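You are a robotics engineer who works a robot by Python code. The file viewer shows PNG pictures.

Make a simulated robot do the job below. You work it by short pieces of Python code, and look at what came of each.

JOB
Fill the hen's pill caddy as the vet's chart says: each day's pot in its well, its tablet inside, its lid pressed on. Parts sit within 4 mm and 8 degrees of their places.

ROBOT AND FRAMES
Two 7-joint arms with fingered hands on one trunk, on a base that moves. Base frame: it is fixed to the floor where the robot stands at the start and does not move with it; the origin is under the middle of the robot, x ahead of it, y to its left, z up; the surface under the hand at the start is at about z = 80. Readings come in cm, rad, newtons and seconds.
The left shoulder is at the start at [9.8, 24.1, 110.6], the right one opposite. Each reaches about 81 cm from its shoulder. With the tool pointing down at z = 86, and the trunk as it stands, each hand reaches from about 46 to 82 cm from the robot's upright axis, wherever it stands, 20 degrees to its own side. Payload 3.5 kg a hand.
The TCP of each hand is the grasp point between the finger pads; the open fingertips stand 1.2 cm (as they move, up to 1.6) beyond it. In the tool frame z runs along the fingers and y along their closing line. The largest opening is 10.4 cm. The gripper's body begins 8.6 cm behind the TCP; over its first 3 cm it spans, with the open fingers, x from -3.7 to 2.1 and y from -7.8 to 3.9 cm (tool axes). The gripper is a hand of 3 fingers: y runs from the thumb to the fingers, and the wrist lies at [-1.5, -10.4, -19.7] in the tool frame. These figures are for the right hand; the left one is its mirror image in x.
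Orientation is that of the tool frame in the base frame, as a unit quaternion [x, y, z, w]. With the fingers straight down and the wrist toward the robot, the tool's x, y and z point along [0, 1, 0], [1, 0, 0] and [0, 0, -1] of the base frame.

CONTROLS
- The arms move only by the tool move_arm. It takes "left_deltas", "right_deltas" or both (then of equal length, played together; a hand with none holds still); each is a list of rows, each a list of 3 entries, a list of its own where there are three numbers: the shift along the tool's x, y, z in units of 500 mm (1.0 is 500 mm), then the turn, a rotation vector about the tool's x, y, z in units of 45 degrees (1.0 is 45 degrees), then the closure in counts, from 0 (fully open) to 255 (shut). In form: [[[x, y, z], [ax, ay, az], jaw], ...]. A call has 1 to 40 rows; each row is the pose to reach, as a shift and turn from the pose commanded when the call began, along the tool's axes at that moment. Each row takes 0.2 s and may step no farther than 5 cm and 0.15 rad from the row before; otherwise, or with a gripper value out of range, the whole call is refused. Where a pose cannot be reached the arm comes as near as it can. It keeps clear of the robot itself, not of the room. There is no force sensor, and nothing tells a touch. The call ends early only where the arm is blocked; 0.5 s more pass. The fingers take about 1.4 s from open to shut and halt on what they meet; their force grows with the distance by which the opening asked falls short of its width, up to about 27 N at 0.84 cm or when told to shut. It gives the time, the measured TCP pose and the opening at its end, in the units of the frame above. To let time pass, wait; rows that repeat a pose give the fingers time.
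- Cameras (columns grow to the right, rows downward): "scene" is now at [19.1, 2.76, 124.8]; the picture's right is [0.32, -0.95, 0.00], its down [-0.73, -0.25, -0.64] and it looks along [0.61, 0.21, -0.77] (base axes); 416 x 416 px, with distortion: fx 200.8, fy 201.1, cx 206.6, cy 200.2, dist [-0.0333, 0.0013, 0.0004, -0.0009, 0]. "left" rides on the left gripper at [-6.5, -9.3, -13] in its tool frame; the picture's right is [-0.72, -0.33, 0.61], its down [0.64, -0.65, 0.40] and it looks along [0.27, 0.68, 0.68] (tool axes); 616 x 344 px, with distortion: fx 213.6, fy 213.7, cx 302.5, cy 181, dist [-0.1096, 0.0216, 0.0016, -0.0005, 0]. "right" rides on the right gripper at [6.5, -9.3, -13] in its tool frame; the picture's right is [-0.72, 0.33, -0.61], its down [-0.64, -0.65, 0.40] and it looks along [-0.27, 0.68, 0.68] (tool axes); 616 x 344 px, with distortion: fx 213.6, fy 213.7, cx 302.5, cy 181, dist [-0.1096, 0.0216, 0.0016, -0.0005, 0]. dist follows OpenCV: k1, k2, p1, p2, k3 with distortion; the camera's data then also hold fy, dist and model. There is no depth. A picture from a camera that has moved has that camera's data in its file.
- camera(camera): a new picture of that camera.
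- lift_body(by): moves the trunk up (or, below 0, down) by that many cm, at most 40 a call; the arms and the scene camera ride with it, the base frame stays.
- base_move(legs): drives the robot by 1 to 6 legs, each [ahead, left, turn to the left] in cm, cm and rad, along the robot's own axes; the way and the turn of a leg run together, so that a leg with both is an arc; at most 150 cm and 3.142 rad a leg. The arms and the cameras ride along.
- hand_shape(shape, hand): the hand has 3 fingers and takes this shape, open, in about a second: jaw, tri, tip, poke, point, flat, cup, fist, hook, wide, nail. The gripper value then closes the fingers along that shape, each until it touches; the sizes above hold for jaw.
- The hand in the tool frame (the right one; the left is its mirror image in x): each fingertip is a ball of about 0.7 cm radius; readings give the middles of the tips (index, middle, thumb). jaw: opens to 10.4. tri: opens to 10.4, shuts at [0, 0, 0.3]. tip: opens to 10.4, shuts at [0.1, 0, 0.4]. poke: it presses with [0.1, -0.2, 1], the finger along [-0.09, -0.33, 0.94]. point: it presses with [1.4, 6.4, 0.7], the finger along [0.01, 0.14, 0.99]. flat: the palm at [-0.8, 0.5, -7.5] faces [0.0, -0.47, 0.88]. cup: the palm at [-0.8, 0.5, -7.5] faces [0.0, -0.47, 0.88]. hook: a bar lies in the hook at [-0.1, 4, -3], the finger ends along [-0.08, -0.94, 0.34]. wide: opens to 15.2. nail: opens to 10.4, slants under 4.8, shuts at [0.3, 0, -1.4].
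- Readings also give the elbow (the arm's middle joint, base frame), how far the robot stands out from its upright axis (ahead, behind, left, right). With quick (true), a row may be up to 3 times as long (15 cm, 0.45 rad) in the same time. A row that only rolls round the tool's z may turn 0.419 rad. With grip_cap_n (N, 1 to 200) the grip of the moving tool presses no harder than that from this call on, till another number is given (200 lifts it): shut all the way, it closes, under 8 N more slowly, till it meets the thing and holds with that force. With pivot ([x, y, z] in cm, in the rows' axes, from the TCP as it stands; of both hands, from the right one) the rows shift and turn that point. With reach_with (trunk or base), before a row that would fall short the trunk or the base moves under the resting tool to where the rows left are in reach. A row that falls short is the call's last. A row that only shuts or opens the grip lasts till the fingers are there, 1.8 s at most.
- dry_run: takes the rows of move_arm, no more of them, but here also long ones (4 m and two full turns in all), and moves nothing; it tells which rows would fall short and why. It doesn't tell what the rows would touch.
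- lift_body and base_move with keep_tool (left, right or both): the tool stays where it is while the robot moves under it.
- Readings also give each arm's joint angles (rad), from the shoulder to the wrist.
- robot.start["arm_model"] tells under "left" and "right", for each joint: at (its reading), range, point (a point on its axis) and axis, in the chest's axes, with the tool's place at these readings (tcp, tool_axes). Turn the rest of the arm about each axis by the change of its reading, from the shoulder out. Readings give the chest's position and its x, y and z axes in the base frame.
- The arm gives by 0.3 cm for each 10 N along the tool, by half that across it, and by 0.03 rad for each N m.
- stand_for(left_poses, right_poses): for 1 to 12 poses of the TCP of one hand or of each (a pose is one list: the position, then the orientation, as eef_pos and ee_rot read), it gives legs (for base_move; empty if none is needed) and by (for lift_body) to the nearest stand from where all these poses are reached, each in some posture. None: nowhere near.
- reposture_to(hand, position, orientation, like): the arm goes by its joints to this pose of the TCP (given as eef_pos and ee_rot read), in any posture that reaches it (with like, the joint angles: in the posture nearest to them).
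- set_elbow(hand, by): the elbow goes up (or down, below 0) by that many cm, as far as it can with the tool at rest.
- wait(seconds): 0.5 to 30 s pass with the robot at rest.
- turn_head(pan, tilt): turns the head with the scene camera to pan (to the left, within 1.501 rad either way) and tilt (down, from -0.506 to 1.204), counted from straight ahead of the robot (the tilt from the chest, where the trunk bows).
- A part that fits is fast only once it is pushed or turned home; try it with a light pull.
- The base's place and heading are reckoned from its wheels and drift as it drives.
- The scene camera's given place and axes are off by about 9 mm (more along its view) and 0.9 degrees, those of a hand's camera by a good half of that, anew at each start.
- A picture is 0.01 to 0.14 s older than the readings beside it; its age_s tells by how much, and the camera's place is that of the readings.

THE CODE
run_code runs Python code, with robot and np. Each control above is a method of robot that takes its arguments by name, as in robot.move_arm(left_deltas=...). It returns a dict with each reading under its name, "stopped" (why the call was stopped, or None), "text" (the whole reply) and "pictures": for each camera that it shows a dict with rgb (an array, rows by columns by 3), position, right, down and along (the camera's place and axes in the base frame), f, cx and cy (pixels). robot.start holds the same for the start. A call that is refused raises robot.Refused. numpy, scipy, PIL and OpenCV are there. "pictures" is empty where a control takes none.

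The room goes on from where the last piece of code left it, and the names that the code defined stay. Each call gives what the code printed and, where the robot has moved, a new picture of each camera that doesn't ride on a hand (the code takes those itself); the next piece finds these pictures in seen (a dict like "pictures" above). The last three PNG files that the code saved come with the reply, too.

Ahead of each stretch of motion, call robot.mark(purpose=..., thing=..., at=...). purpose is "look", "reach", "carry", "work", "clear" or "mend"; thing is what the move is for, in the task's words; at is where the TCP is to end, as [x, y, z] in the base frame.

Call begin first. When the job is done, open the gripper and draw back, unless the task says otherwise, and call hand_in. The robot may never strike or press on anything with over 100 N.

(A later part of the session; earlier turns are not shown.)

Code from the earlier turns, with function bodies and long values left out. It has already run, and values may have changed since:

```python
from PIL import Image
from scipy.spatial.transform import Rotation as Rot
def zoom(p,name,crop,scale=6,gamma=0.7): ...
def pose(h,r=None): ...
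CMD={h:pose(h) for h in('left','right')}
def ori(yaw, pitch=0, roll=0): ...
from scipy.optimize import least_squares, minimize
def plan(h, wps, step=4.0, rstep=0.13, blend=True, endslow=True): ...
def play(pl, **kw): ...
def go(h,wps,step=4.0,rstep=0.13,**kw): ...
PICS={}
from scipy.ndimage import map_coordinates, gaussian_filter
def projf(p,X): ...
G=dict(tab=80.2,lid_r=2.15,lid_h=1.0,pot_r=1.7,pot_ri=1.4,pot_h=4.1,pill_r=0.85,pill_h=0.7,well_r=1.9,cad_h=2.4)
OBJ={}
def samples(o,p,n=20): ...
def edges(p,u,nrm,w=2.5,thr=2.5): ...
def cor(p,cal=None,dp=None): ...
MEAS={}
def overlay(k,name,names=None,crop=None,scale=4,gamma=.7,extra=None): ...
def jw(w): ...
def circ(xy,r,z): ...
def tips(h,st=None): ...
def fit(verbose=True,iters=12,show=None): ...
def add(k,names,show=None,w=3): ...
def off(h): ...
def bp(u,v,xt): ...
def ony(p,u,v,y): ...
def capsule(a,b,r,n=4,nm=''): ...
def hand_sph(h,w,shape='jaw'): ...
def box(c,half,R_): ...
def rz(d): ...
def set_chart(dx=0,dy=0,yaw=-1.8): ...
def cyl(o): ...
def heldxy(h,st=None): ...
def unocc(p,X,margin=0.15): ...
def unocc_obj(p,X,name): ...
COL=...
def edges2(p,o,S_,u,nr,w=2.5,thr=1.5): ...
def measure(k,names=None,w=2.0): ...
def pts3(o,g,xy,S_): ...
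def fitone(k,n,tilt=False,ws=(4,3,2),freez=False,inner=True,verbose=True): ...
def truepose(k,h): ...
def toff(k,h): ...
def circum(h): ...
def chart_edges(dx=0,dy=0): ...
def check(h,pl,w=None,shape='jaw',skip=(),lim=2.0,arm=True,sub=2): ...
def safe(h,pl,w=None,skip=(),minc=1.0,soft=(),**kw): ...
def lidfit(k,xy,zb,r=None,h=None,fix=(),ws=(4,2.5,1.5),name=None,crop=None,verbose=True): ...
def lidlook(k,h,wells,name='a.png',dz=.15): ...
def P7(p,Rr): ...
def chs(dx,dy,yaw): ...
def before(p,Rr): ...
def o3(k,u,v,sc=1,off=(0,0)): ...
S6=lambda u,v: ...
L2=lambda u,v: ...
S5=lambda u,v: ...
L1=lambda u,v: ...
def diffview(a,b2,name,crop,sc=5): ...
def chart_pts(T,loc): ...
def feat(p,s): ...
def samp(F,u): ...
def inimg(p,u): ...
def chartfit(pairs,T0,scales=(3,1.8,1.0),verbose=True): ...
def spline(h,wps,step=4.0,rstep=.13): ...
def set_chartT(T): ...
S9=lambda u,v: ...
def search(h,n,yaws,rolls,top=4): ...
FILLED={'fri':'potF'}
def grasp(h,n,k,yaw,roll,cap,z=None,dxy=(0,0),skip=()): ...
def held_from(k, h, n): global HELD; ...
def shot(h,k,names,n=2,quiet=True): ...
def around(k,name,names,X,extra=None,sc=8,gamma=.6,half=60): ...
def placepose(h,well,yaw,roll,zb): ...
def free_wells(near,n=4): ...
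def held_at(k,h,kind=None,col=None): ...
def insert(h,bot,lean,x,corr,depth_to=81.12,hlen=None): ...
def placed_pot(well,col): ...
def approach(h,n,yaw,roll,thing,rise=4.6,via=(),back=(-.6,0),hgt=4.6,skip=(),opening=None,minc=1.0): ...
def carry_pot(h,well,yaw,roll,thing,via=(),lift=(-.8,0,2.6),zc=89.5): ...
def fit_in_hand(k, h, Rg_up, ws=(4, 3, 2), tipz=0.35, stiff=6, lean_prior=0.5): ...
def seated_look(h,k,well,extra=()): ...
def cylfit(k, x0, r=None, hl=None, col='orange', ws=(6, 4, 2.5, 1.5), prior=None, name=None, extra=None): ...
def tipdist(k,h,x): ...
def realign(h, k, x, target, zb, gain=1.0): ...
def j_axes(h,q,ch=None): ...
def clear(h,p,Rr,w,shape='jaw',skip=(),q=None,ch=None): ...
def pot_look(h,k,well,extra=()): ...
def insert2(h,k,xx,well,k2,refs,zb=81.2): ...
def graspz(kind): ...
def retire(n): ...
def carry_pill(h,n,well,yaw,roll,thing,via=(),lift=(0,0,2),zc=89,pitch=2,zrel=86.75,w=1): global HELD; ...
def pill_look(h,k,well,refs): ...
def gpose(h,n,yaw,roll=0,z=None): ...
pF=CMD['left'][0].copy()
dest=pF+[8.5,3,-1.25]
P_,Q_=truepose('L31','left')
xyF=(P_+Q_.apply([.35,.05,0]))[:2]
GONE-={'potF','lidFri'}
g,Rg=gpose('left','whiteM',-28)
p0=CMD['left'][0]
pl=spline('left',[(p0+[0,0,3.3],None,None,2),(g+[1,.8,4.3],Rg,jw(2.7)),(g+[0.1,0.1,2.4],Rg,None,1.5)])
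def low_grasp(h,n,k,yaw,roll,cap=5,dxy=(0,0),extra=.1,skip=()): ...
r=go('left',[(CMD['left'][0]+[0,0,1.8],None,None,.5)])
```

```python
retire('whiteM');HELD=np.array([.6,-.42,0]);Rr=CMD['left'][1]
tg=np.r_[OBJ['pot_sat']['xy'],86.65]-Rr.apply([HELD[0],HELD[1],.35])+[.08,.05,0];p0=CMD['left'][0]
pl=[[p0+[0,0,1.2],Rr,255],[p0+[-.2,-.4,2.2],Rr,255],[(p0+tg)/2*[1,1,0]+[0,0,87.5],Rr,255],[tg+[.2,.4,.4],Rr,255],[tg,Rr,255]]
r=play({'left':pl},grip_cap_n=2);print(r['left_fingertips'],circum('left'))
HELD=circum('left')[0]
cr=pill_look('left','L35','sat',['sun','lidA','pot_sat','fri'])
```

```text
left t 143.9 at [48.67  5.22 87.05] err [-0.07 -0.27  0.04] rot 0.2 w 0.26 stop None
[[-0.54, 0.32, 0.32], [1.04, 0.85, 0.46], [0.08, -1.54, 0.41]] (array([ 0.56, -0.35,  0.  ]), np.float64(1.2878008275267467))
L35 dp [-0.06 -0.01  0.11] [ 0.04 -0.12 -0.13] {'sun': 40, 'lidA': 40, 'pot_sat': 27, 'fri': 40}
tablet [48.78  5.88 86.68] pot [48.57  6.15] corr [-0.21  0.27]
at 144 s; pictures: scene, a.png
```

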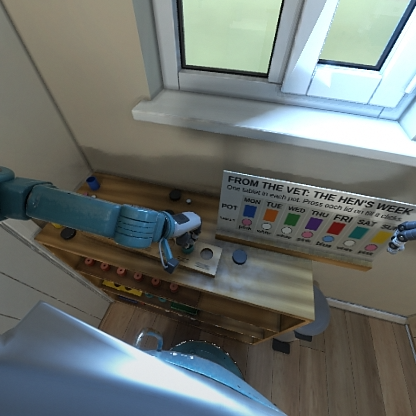

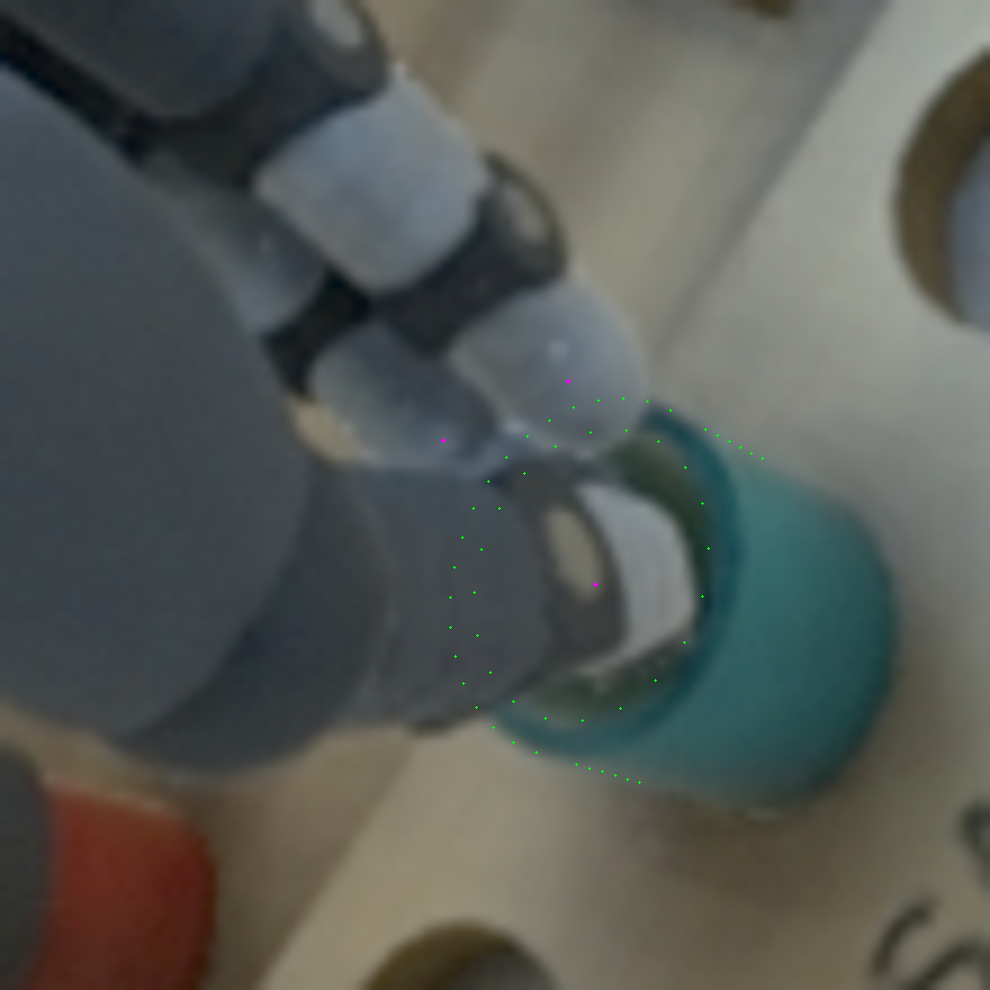

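```python
r=go('left',[(CMD['left'][0]+[-.15,.2,-.15],)])
robot.mark(purpose='clear',thing='white tablet',at=list(CMD['left'][0]))
r=go('left',[(None,None,jw(2.6))])
g,Rg=gpose('left','lidFri',-15,0,z=84.3)
robot.mark(purpose='mend',thing='red pot, back to its well',at=list(g))
p0=CMD['left'][0]
pl=spline('left',[(p0+[0,0,1.5],None,None,2),(g+[0.1,0.1,3.4],Rg,jw(5.5))])
r=safe('left',pl)
shot('left','L36',['sun','pot_sat','fri','pot_thu','lidFri','whiteB'],3)
print(OBJ['lidFri']['xy'],toff('L36','left'));overlay('L36','a.png',['lidFri','fri'],crop=(250,80,560,320),scale=4,gamma=.55)
```

```text
left t 144.5 at [48.55  5.54 86.9 ] err [-0.04 -0.15  0.04] rot 0.2 w 0.26 stop None
left t 145.9 at [48.55  5.52 86.9 ] err [-0.04 -0.17  0.04] rot 0.2 w 2.62 stop None
left 6 rows; ikerr 0.0 q [ 1.17  1.12 -1.54  2.1   0.53 -0.96  1.16] {'pot_sat': (0.6, 'thumb', 0)}
left t 148.2 at [57.48 15.06 87.84] err [ 0.03 -0.08  0.14] rot 0.3 w 5.27 stop None
L36 dp [ 0.18  0.04 -0.12] [-0.21 -0.03 -0.07] {'sun': 40, 'pot_sat': 51, 'fri': 40, 'pot_thu': 27, 'lidFri': 29, 'whiteB': 40}
[57.29 15.33] [-0.2  -0.12  0.07]
at 148 s; pictures: scene, a.png
```

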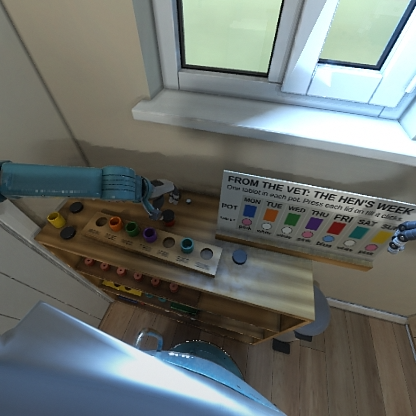

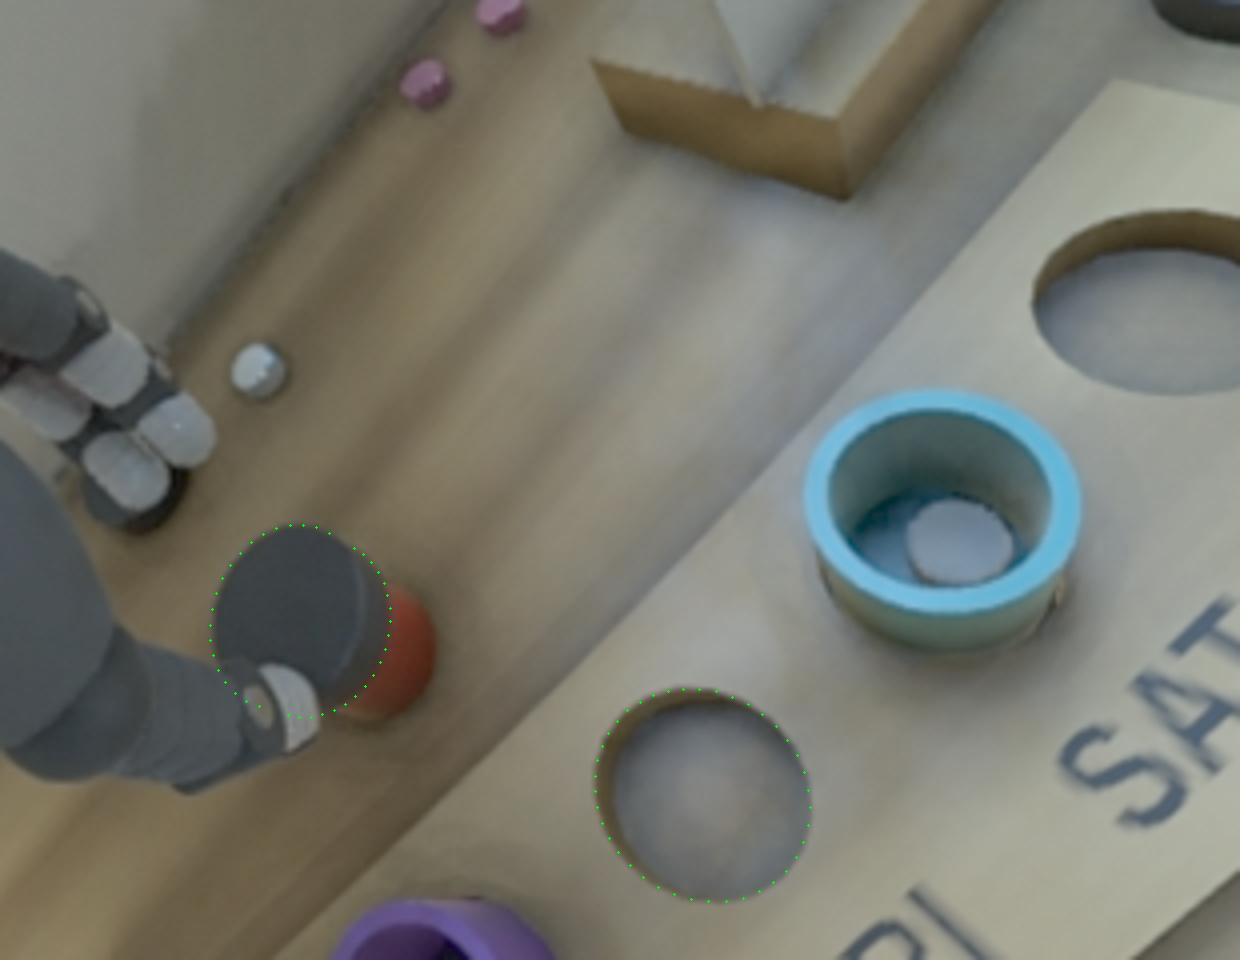

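```python
grasp('left','lidFri','L36',-15,0,6,z=84.35,skip=['potF'])
shot('left','L37',['sun','pot_sat','fri','whiteB'],3)
def lidded_fit(k,x0,col,fixz=False,name=None,wells=()):
    # lid + visible part of the pot as one rigid body: x = pot bottom centre, tilt
    p=cor(PICS[k]);x=np.array(x0,float);x00=x.copy()
    if 'sm' not in p: PICS[k]['sm']=p['sm']=[gaussian_filter(p['rgb'][...,c].astype(float),0.5) for c in range(3)]
    fr=lambda x:Rot.from_rotvec([-x[4],x[3],0])
    P3=lambda x,S_:fr(x).apply(np.c_[S_[:,2]*np.cos(S_[:,0]),S_[:,2]*np.sin(S_[:,0]),S_[:,1]])+x[:3]
    for w in(4,2.5,1.5):
        v=fr(x).inv().apply(p['position']-x[:3]);a=np.arctan2(v[1],v[0]);b=np.arccos(2/np.hypot(*v[:2]));n=30
        S_=np.array([(t,LTOP,2.17) for t in np.linspace(a+b,a+2*np.pi-b,n)]+[(t,LTOP-1.17,2.17) for t in np.linspace(a-b,a+b,n)]+[(t,0,G['pot_r']) for t in np.linspace(a-b,a+b,n)]+[(a+s*b,f,G['pot_r']) for s in(1,-1) for f in np.linspace(.2,1.6,6)])
        side=np.arange(len(S_))>=3*n;X=P3(x,S_);u=projf(p,X);S2=S_.copy();S2[~side,0]+=.01;S2[side,1]+=.01
        t=projf(p,P3(x,S2))-u;t/=np.linalg.norm(t,axis=1)[:,None];nr=np.c_[t[:,1],-t[:,0]]
        e,ok=edges(p,u,nr,w,2);ok&=unocc(p,X,0)
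        def f(y):
            d=((projf(p,P3(y,S_))-e)*nr).sum(1)[ok];return np.r_[np.sign(d)*np.sqrt(np.log1p((d/.6)**2))*.4,(y[2]-x00[2])*(30 if fixz else 2)]
        x=least_squares(f,x).x
    print('pot bottom',x[:3],'tilt',np.degrees(x[3:]),'n',ok.sum(),'med',round(np.median(np.abs(((projf(p,P3(x,S_))-e)*nr).sum(1)[ok])),2))
    if name: around(k,name,list(wells),x[:3]+[0,0,2.5],P3(x,S_)[ok])
    return x
LTOP=4.57
x1=lidded_fit('L37',[*OBJ['lidFri']['xy'],G['tab'],0,0],'red',True,'b.png')
P_,Q_=truepose('L37','left');HELD=Q_.inv().apply(x1[:3]-P_);print(HELD)
for n in('lidFri','potF'):
    for kk in [kk for kk in MEAS if kk[1]==n]: MEAS.pop(kk)
    GONE.add(n)
Rr=CMD['left'][1];tg=np.r_[OBJ['fri']['xy'],83.1]-Rr.apply(HELD)+[.05,.12,0];p0=CMD['left'][0]
pl=spline('left',[(p0+[0,0,4.3],None,None,2),(tg+[0,0,1.4],None,None,2.5),(tg,None,None,1.2)])
r=safe('left',pl,3.8)
shot('left','L38',['sun','pot_sat','pot_thu','lidA'],3)
P_,Q_=truepose('L38','left');x0=P_+Q_.apply(HELD);print('by tool',x0,'well',OBJ['fri']['xy'])
xx=lidded_fit('L38',[*x0,*x1[3:]],'red',True,'a.png',['fri'])
```

```text
left 3 rows; ikerr 0.0 q [ 1.1   1.08 -1.56  2.03  0.44 -0.91  1.2 ] {'lidFri': (0.4, 'thumb', 1), 'caddy': (1.1, 'thumb', 2)}
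left t 149.9 at [57.4  15.15 84.28] err [-0.03 -0.09  0.  ] rot 0.2 w 5.28 stop None
left t 151.4 at [57.41 15.15 84.27] err [-0.02 -0.09 -0.01] rot 0.2 w 3.78 stop None
[[-0.64, 2.56, 0.41], [1.16, 2.49, 0.4], [0.06, -2.86, 0.28]]
L37 dp [ 0.07 -0.05  0.03] [-0.17 -0.03  0.01] {'sun': 38, 'pot_sat': 48, 'fri': 40, 'whiteB': 40}
pot bottom [57.44 15.24 79.92] tilt [-0.3   0.28] n 66 med 0.14
[ 0.13 -0.06  4.29]
left 9 rows; ikerr 0.0 q [ 1.07  1.12 -1.6   2.39  0.3  -1.18  1.38] {}
left t 153.5 at [49.   11.87 87.45] err [-0.02 -0.34  0.05] rot 0.3 w 3.78 stop None
L38 dp [-0.   -0.02  0.11] [-0.02 -0.01 -0.01] {'sun': 40, 'pot_sat': 46, 'pot_thu': 26, 'lidA': 40}
by tool [49.14 11.97 83.09] well [49.03 12.21]
pot bottom [48.99 12.15 83.09] tilt [-1.13  0.23] n 61 med 0.14
at 154 s; pictures: scene, b.png, a.png
```

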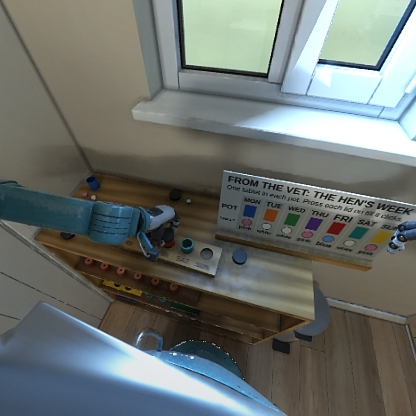

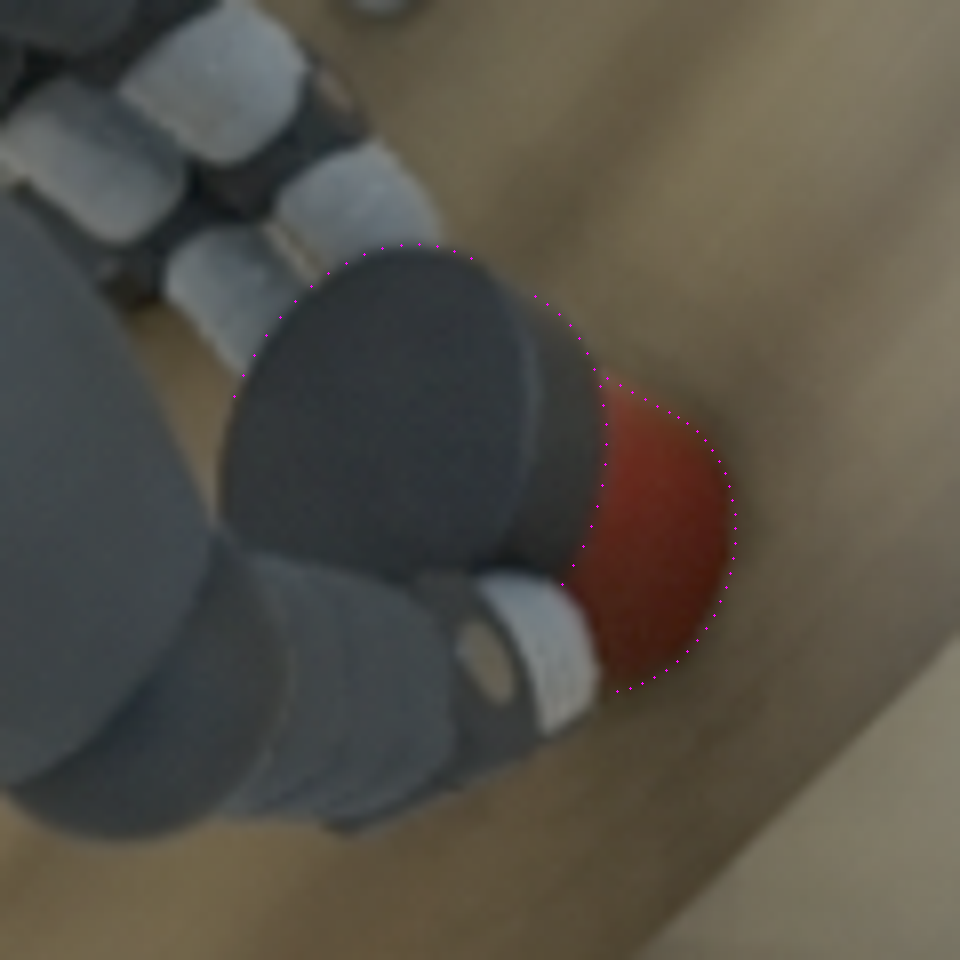

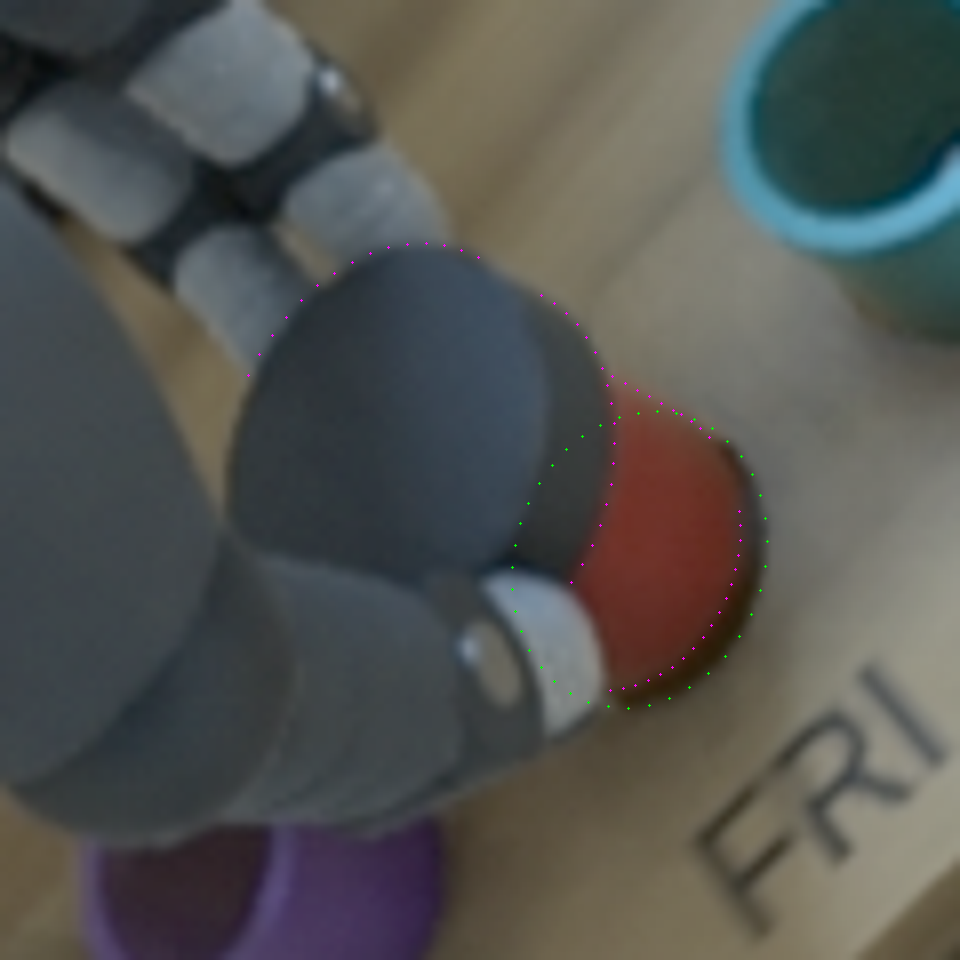

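```python
p0=CMD['left'][0];d=np.r_[OBJ['fri']['xy']-xx[:2],0]+[.02,.02,0]
r=go('left',[(p0+d-[0,0,.35],None,None,.4),(p0+d-[0,0,1.95],None,None,.5)])
shot('left','L39',['sun','pot_sat','pot_thu','lidA'],2)
P_,Q_=truepose('L39','left');print('by tool',P_+Q_.apply(HELD))
around('L39','a.png',['fri'],np.r_[OBJ['fri']['xy'],84],circ(OBJ['fri']['xy'],2.17,G['tab']+1.22+LTOP))
```

```text
left t 155.0 at [49.08 12.05 85.56] err [-0.01 -0.24  0.11] rot 0.2 w 3.78 stop None
L39 dp [-0.   -0.05 -0.04] [ 0.03  0.08 -0.04] {'sun': 40, 'pot_sat': 44, 'pot_thu': 23, 'lidA': 40}
by tool [49.11 12.09 81.3 ]
at 155 s; pictures: scene, a.png
```

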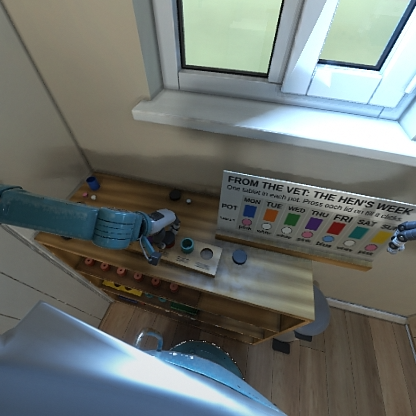

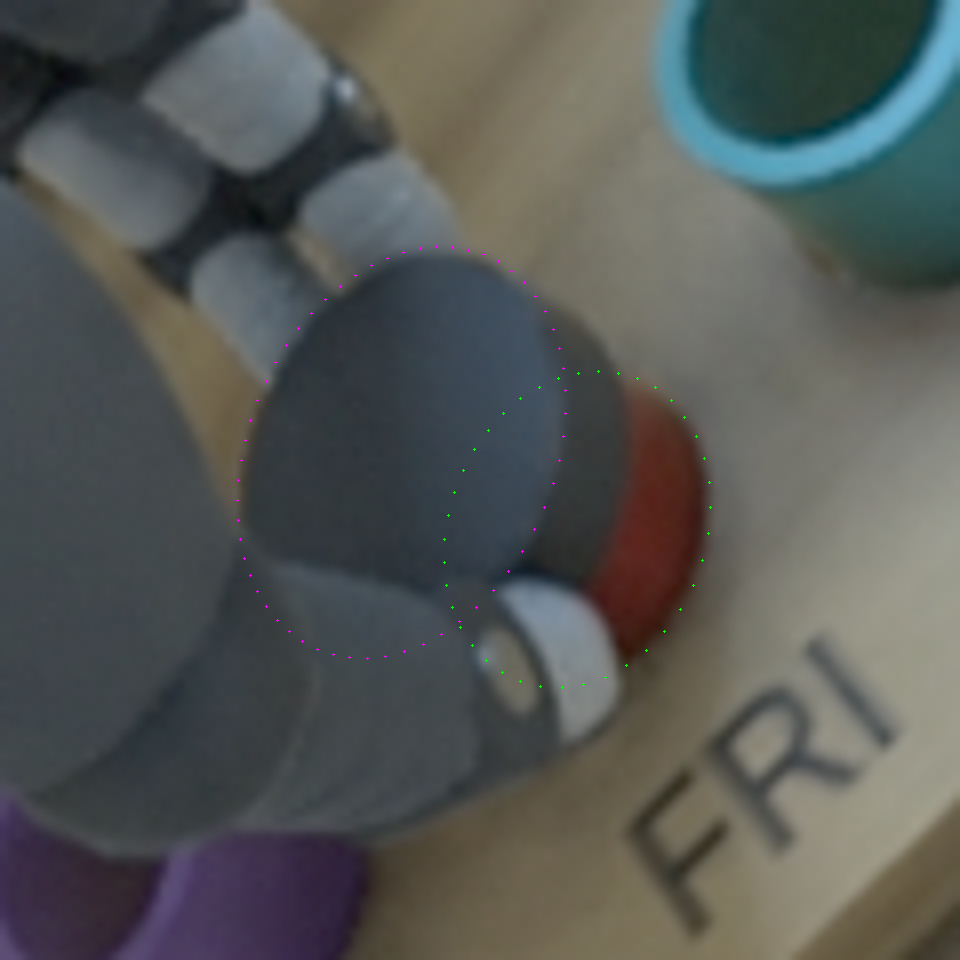

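```python
OBJ['potF']=dict(kind='pot',xy=OBJ['fri']['xy'].copy(),dz=1.22,col='red',nobottom=True);OBJ['lidFri']=dict(kind='lid',xy=OBJ['fri']['xy'].copy(),dz=4.62);GONE-={'potF','lidFri'};FILLED['fri']='potF'
robot.mark(purpose='clear',thing='red pot',at=list(CMD['left'][0]+[0,0,3]))
r=go('left',[(None,None,jw(5.3))])
search('left','bluepot',range(-10,40,5),(0,8),4)
approach('left','bluepot',14,4,'blue pot (Monday)',rise=3.5,via=[([57,30,90],ori(5,0,2))],back=(-.4,-.5),hgt=4.4)
shot('left','L40',['bluepot','lidE','pinkL','whiteL','mon','pot_tue','lidF','yel'])
print(OBJ['bluepot']['xy'],toff('L40','left'))
ln=np.array([[x,54.8-.042*(x-74),80] for x in np.arange(40,75,1.)])
overlay('L40','a.png',crop=(200,80,616,344),scale=3,gamma=.6,extra=np.r_[ln,ln-[0,1,0]])
```

```text
left t 156.1 at [49.09 12.05 85.55] err [ 0.   -0.24  0.1 ] rot 0.2 w 5.09 stop None
   bluepot roll 0 [(1.7, 15, 'lwall', 'palm'), (1.6, 20, 'lwall', 'palm'), (1.6, 10, 'pinkL', 'thumb'), (1.5, 25, 'lwall', 'palm')]
   bluepot roll 8 [(2.0, 25, 'whiteL', 'thumb'), (2.0, 20, 'pinkL', 'thumb'), (1.8, 30, 'lwall', 'finger'), (1.8, 15, 'pinkL', 'thumb')]
left 14 rows; ikerr 0.0 q [ 1.21  1.31 -1.51  1.29  1.11 -0.61  0.62] {'lidFri': (0.4, 'thumb', 0), 'potF': (0.8, 'thumb', 0)}
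left t 159.3 at [65.83 48.6  87.52] err [-0.21 -0.11  0.22] rot 0.4 w 4.77 stop None
[1.23, 1.316, -1.522, 1.295, 1.117, -0.618, 0.616] [30.04, 45.59, 118.32]
L40 dp [-0.02  0.02  0.07] [ 0.04 -0.05 -0.01] {'bluepot': 59, 'lidE': 12, 'pinkL': 34, 'whiteL': 34, 'mon': 0, 'pot_tue': 0, 'lidF': 0, 'yel': 0}
[66.38 49.37] [-0.16 -0.05  0.19]
at 159 s; pictures: scene, a.png
```

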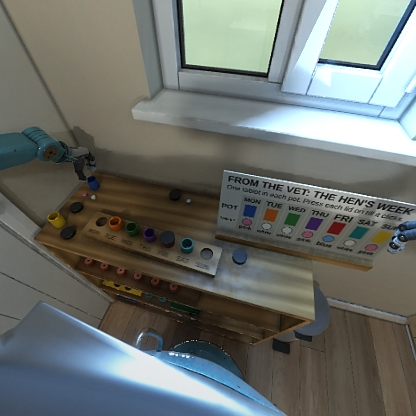

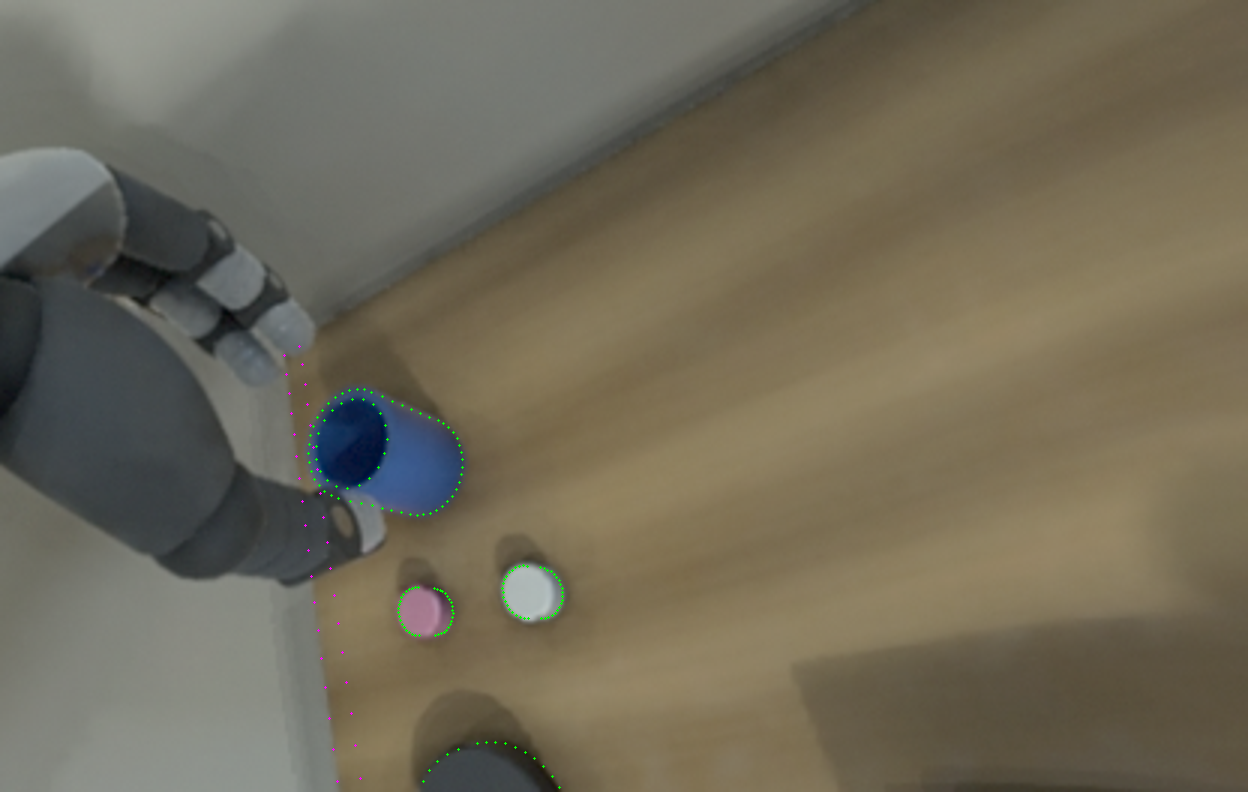

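```python
grasp('left','bluepot','L40',14,4,8,dxy=(-.1,0))
shot('left','L41',['pinkL','whiteL']);held_from('L41','left','bluepot')
carry_pot('left','mon',8,4,'blue pot to the Monday well',lift=(-.2,-.2,2.8),via=[([60,43,88.5],)],zc=88.5)
xx=pot_look('left','L42','mon',['pot_tue','pot_wed','lidF','lidE'])
```

```text
left 5 rows; ikerr 0.0 q [ 1.15  1.21 -1.55  1.12  1.15 -0.49  0.59] {'bluepot': (0.5, 'thumb', 2), 'pinkL': (1.7, 'thumb', 4)}
left t 160.7 at [66.27 49.   82.76] err [-0.23 -0.18  0.04] rot 0.4 w 4.77 stop None
left t 162.0 at [66.26 49.01 82.79] err [-0.24 -0.17  0.07] rot 0.3 w 2.88 stop None
[[-0.64, 1.92, 0.41], [1.1, 2.0, 0.45], [-0.02, -2.58, 0.29]]
L41 dp [-0.   -0.05  0.08] [ 0.13 -0.01 -0.02] {'pinkL': 35, 'whiteL': 36}
held xy [66.03 49.22] lean [ 0. -0.] dz 0.08 n 57 med 0.25
moved by [-0.31 -0.13] HELD [ 0.1  -0.28  2.83]
load clearance {}
left 10 rows; ikerr 0.0 q [ 1.07  1.6  -1.61  2.13  0.41 -0.79  1.38] {'table': (1.9, 'finger', 0)}
left t 164.5 at [51.27 35.81 86.04] err [-0.11 -0.14 -0.08] rot 0.4 w 2.73 stop None
[1.007, 1.604, -1.557, 2.142, 0.403, -0.801, 1.393] [22.3, 48.64, 121.54]
L42 dp [ 0.01 -0.02  0.02] [ 0.03 -0.01  0.05] {'mon': 20, 'sun': 0, 'pot_tue': 52, 'pot_wed': 50, 'lidF': 30, 'lidE': 5}
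bottom [50.99 36.22 83.48] tilt [-0.09 -0.57] n 57 med 0.13
by tool [50.99 36.05 83.21] well [50.95 36.09] corr [-0.04 -0.13] tips (array([2.34, 2.42, 2.15]), array([2.1 , 2.23, 2.29]))
at 164 s; pictures: scene, a.png
```

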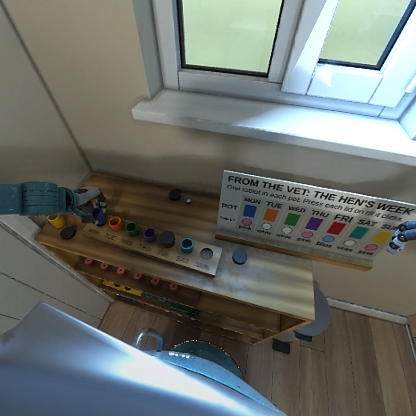

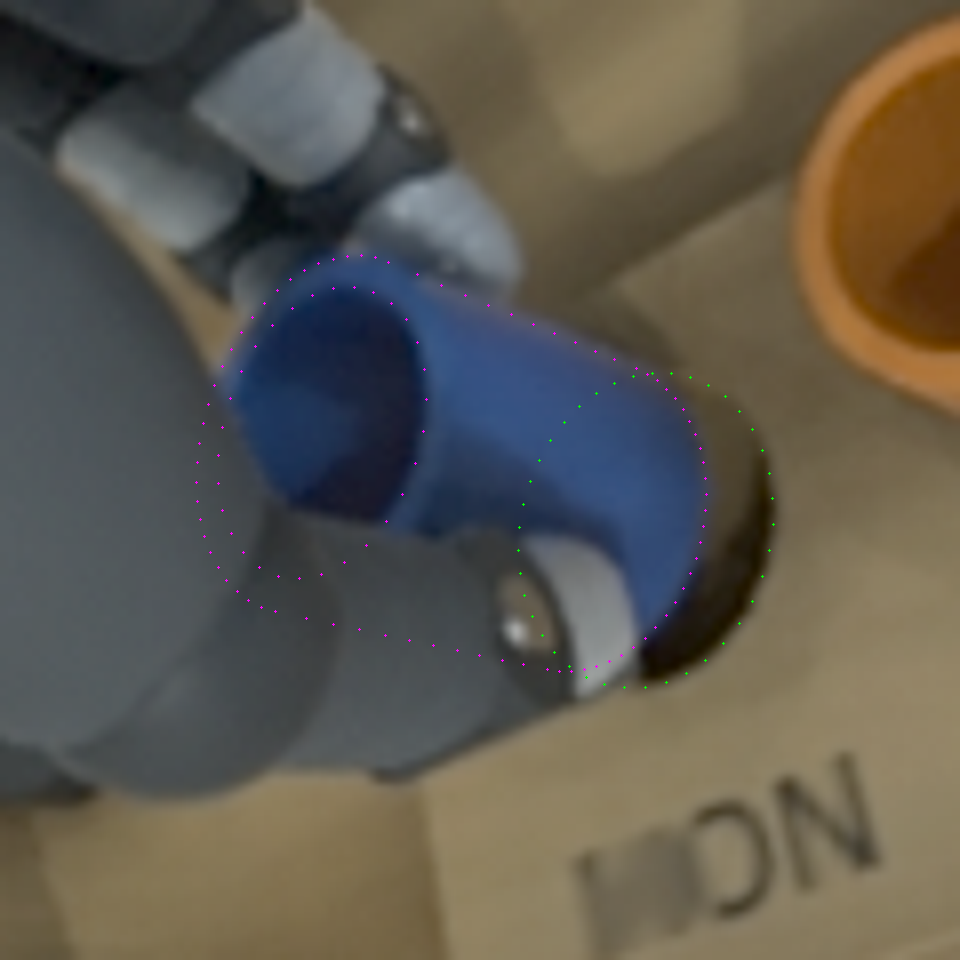

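```python
x0=held_at('L41','left');y=cylfit('L41',[*x0,0,0],col='blue',ws=(5,3,2,1.5));print(G['tab'],tipdist('L41','left',y))
P1,Q1=truepose('L41','left');P2,Q2=truepose('L42','left');print(Q1.inv().apply(y[:3]-P1),Q2.inv().apply(xx[:3]-P2))
g0=PICS['L41']['rgb'];diffview(PICS['L41']['rgb'],PICS['L42']['rgb'],'a.png',(250,170,380,300),7)
```

```text
bottom [65.93 49.18 80.12] tilt [ 0.75 -0.56] n 61 med 0.13
79.94262578763232 (array([2.44, 2.52, 2.23]), array([2.22, 2.28, 2.34]))
[ 0.1  -0.38  2.66] [ 0.28 -0.26  2.58]
at 164 s; pictures: a.png
```

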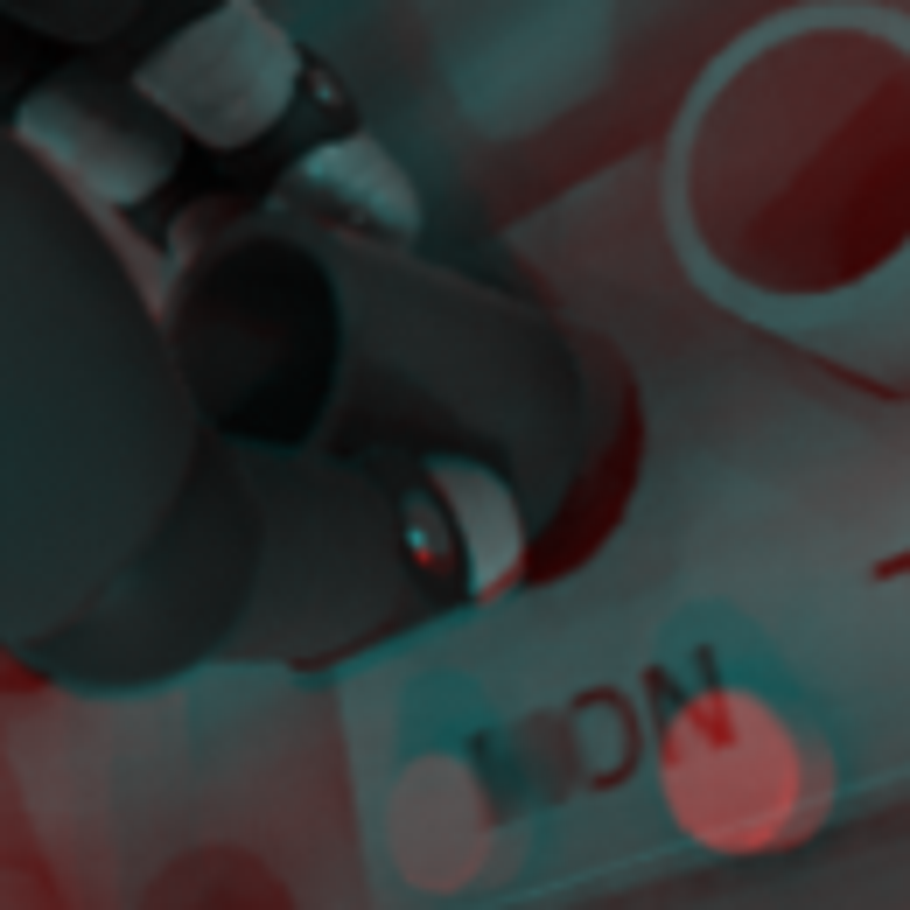

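```python
xx2=xx+[.06,.06,-.09,0,0]
insert2('left','L42',xx2,'mon','L43',['pot_tue','pot_wed','lidF'],zb=81.25)
```

```text
left t 165.9 at [51.27 35.58 84.  ] err [-0.02 -0.2   0.02] rot 0.2 w 2.72 stop None
L43 dp [ 0.05 -0.1   0.06] [-0.02  0.01 -0.01] {'pot_tue': 52, 'pot_wed': 48, 'lidF': 28}
at 166 s; pictures: scene, a.png
```

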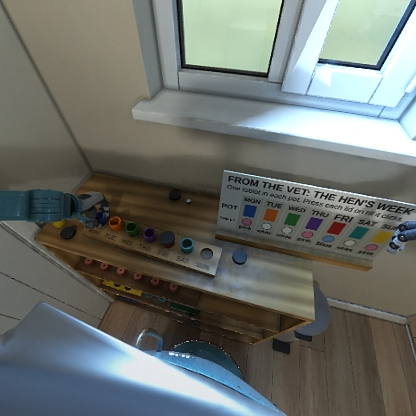

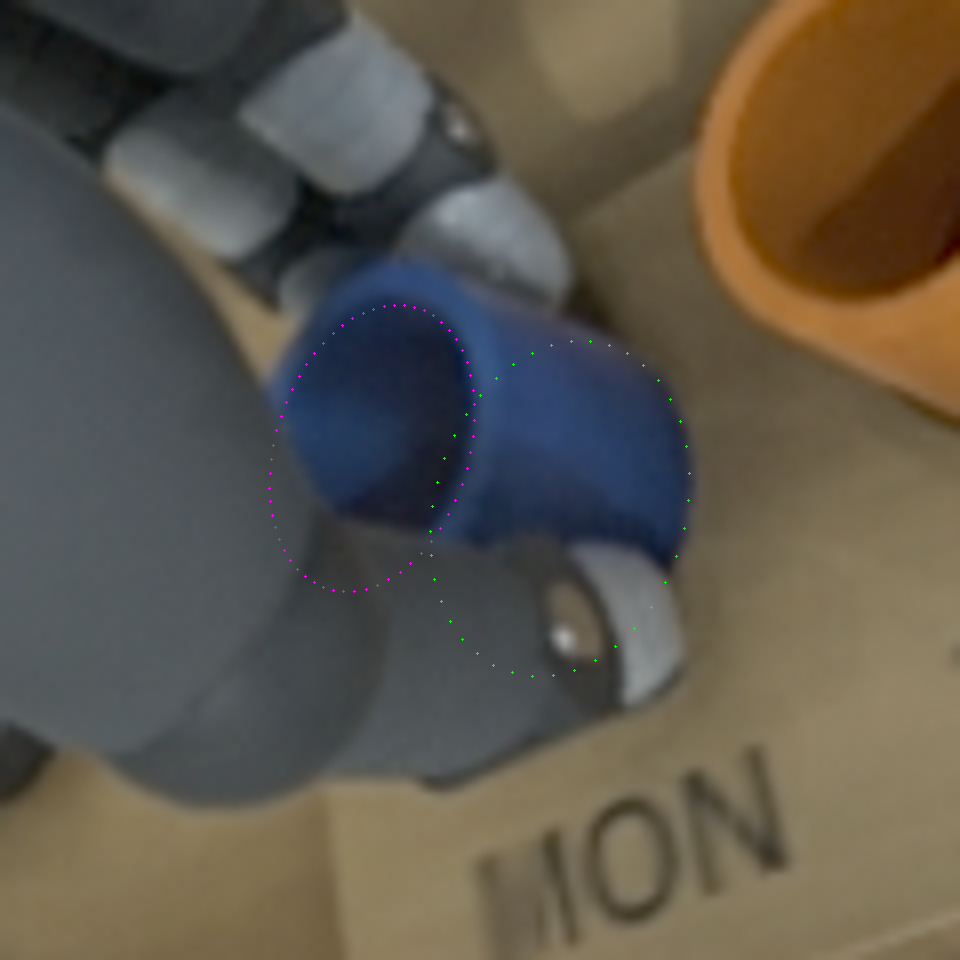

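```python
placed_pot('mon','blue')
robot.mark(purpose='clear',thing='blue pot',at=list(CMD['left'][0]+[0,0,4]))
r=go('left',[(None,None,jw(4.7))])
search('left','yel',range(-10,40,5),(10,15),4)
approach('left','yel',12,14,'yellow pot (Sunday)',back=(0,-.6),hgt=4.4)
shot('left','L44',['yel','lidE','pinkL','whiteL','pot_mon','pot_tue','lidF'])
print(OBJ['yel']['xy'],toff('L44','left'))
overlay('L44','a.png',crop=(150,60,616,344),scale=3,gamma=.6,extra=np.r_[ln,tips('left')])
```

```text
left t 167.3 at [51.29 35.62 84.05] err [ 0.   -0.16  0.07] rot 0.2 w 4.54 stop None
   yel roll 10 [(1.6, 15, 'lwall', 'finger'), (1.6, 10, 'lidE', 'finger'), (1.2, 20, 'lwall', 'finger'), (0.9, 25, 'lwall', 'finger')]
   yel roll 15 [(1.6, 20, 'lwall', 'finger'), (1.6, 15, 'lidE', 'finger'), (1.6, 10, 'lidE', 'finger'), (1.5, 5, 'lidE', 'finger')]
left 8 rows; ikerr 0.0 q [ 0.98  1.79 -1.58  1.93  0.47 -0.6   1.19] {'pot_mon': (0.2, 'thumb', 0), 'caddy': (0.8, 'finger', 0)}
left t 169.3 at [48.2  50.41 87.4 ] err [-0.15 -0.24  0.12] rot 0.3 w 4.61 stop None
[1.028, 1.801, -1.621, 1.95, 0.483, -0.607, 1.173] [17.57, 48.56, 125.07]
L44 dp [ 0.04 -0.06 -0.01] [0.05 0.11 0.02] {'yel': 58, 'lidE': 39, 'pinkL': 37, 'whiteL': 40, 'pot_mon': 48, 'pot_tue': 14, 'lidF': 38}
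[48.25 51.48] [-0.12 -0.34  0.08]
at 169 s; pictures: scene, a.png
```

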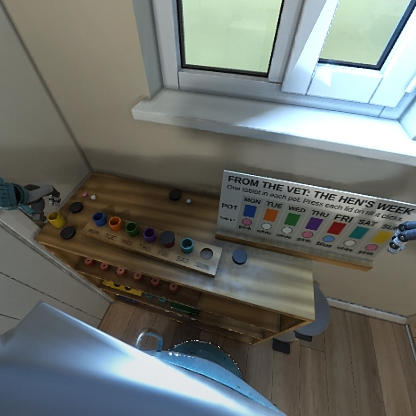

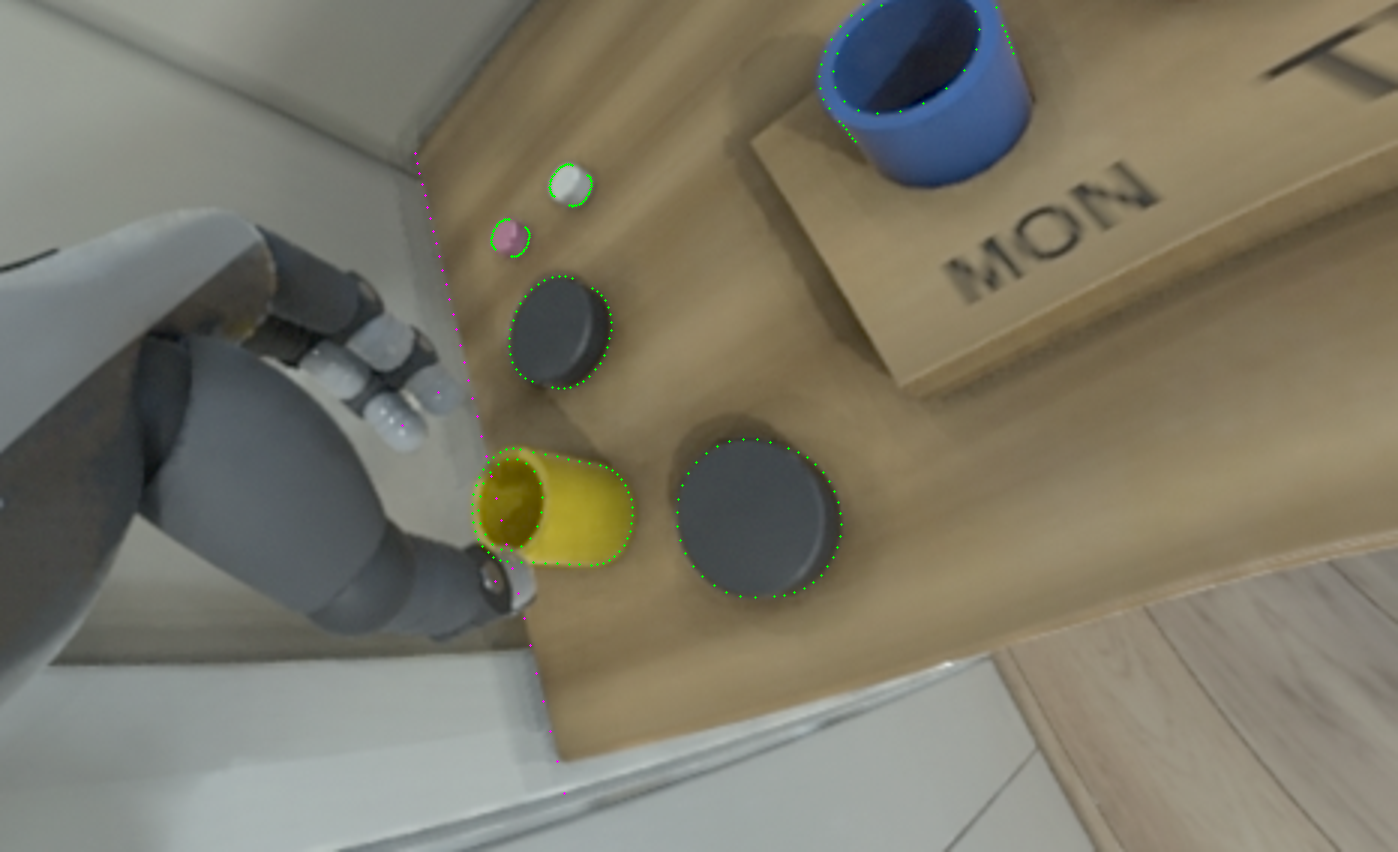

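```python
grasp('left','yel','L44',12,14,8,dxy=(-.1,0),z=83.05)
shot('left','L45',['pinkL','whiteL','lidE','lidF','pot_mon']);held_from('L45','left','yel')
y=cylfit('L45',[*held_at('L45','left'),0,0],col='yellow',ws=(5,3,2,1.5))
carry_pot('left','sun',-18,14,'yellow pot to the Sunday well',lift=(0,-.8,3.2),via=[([48.5,44,90.3],),([48.5,8,90.3],ori(-15,0,14))],zc=89.5)
xx=pot_look('left','L46','sun',['pot_sat','lidA'])
```

```text
left 4 rows; ikerr 0.0 q [ 1.02  1.69 -1.73  1.81  0.31 -0.54  1.35] {'yel': (0.5, 'thumb', 1), 'lwall': (1.7, 'finger', 0), 'lidE': (1.7, 'finger', 3)}
left t 170.4 at [48.23 51.41 82.95] err [-0.1  -0.11  0.05] rot 0.3 w 4.61 stop None
left t 171.9 at [48.22 51.41 82.96] err [-0.11 -0.11  0.06] rot 0.4 w 2.88 stop None
[[-0.66, 2.18, 0.33], [1.14, 2.02, 0.39], [-0.02, -2.33, 0.27]]
L45 dp [-0.02  0.05 -0.1 ] [-0.07  0.04  0.07] {'pinkL': 40, 'whiteL': 38, 'lidE': 40, 'lidF': 38, 'pot_mon': 30}
held xy [48.23 51.47] lean [ 0. -0.] dz 0.0 n 64 med 0.25
moved by [-0.04 -0.01] HELD [-0.69  0.16  2.98]
bottom [48.18 51.46 80.02] tilt [ 0.24 -0.96] n 66 med 0.13
load clearance {'potF': np.float64(1.8), 'lidFri': np.float64(1.4), 'pot_wed': np.float64(1.9), 'pot_thu': np.float64(1.9), 'pot_tue': np.float64(1.9), 'pot_sat': np.float64(1.5), 'pot_mon': np.float64(1.9)}
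left 19 rows; ikerr 0.0 q [ 1.09  0.51 -1.63  2.19  0.27 -1.74  1.35] {}
left t 176.2 at [48.   0.2 86.3] err [-0.01 -0.13 -0.06] rot 0.3 w 2.83 stop None
[1.103, 0.497, -1.653, 2.187, 0.284, -1.738, 1.372] [41.91, 27.81, 107.2]
L46 dp [ 0.03 -0.01 -0.09] [-0.06  0.04 -0.04] {'sun': 22, 'pot_sat': 27, 'lidA': 40}
bottom [47.84  0.2  83.59] tilt [-0.28 -1.43] n 68 med 0.12
by tool [48.06  0.17 83.26] well [48.08  0.23] corr [0.24 0.03] tips (array([2.3 , 2.43, 2.27]), array([2.26, 2.6 , 2.47]))
at 176 s; pictures: scene, a.png
```

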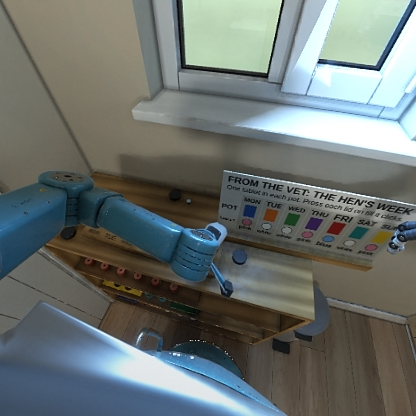

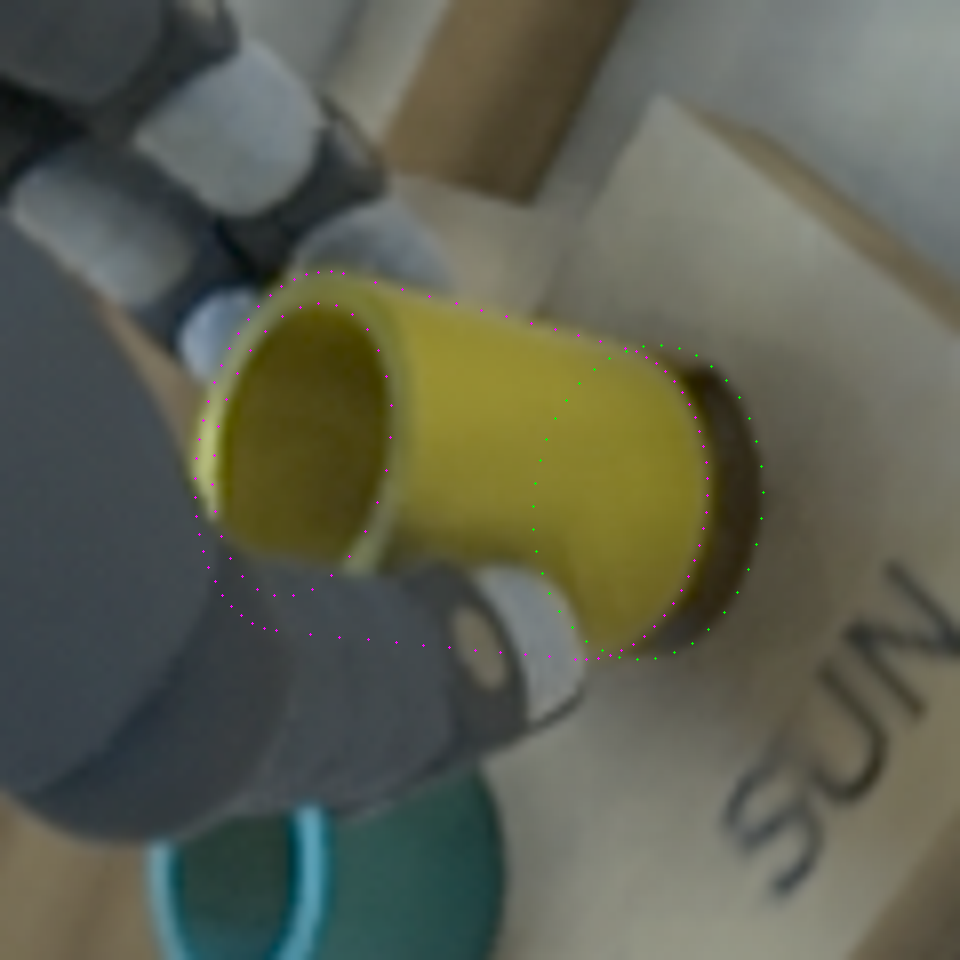

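```python
def chroma(p,col): return np.clip(p['rgb'].astype(float)@np.array(COL[col])*2,0,255).astype('uint8')
a,b2=chroma(PICS['L45'],'yellow'),chroma(PICS['L46'],'yellow');b2=np.clip(b2*(a.max()/b2.max()),0,255).astype('uint8')
Image.fromarray(np.dstack([a,b2,b2])).crop((270,180,380,280)).resize((1100,1000),Image.BICUBIC).save('a.png')
around('L45','b.png',[],y[:3]+[0,0,1.5])
P1,Q1=truepose('L45','left');P2,Q2=truepose('L46','left');print(Q1.inv().apply(y[:3]-P1),Q2.inv().apply(xx[:3]-P2))
```

```text
[-0.69  0.11  2.92] [-0.65 -0.06  2.66]
at 176 s; pictures: a.png, b.png
```

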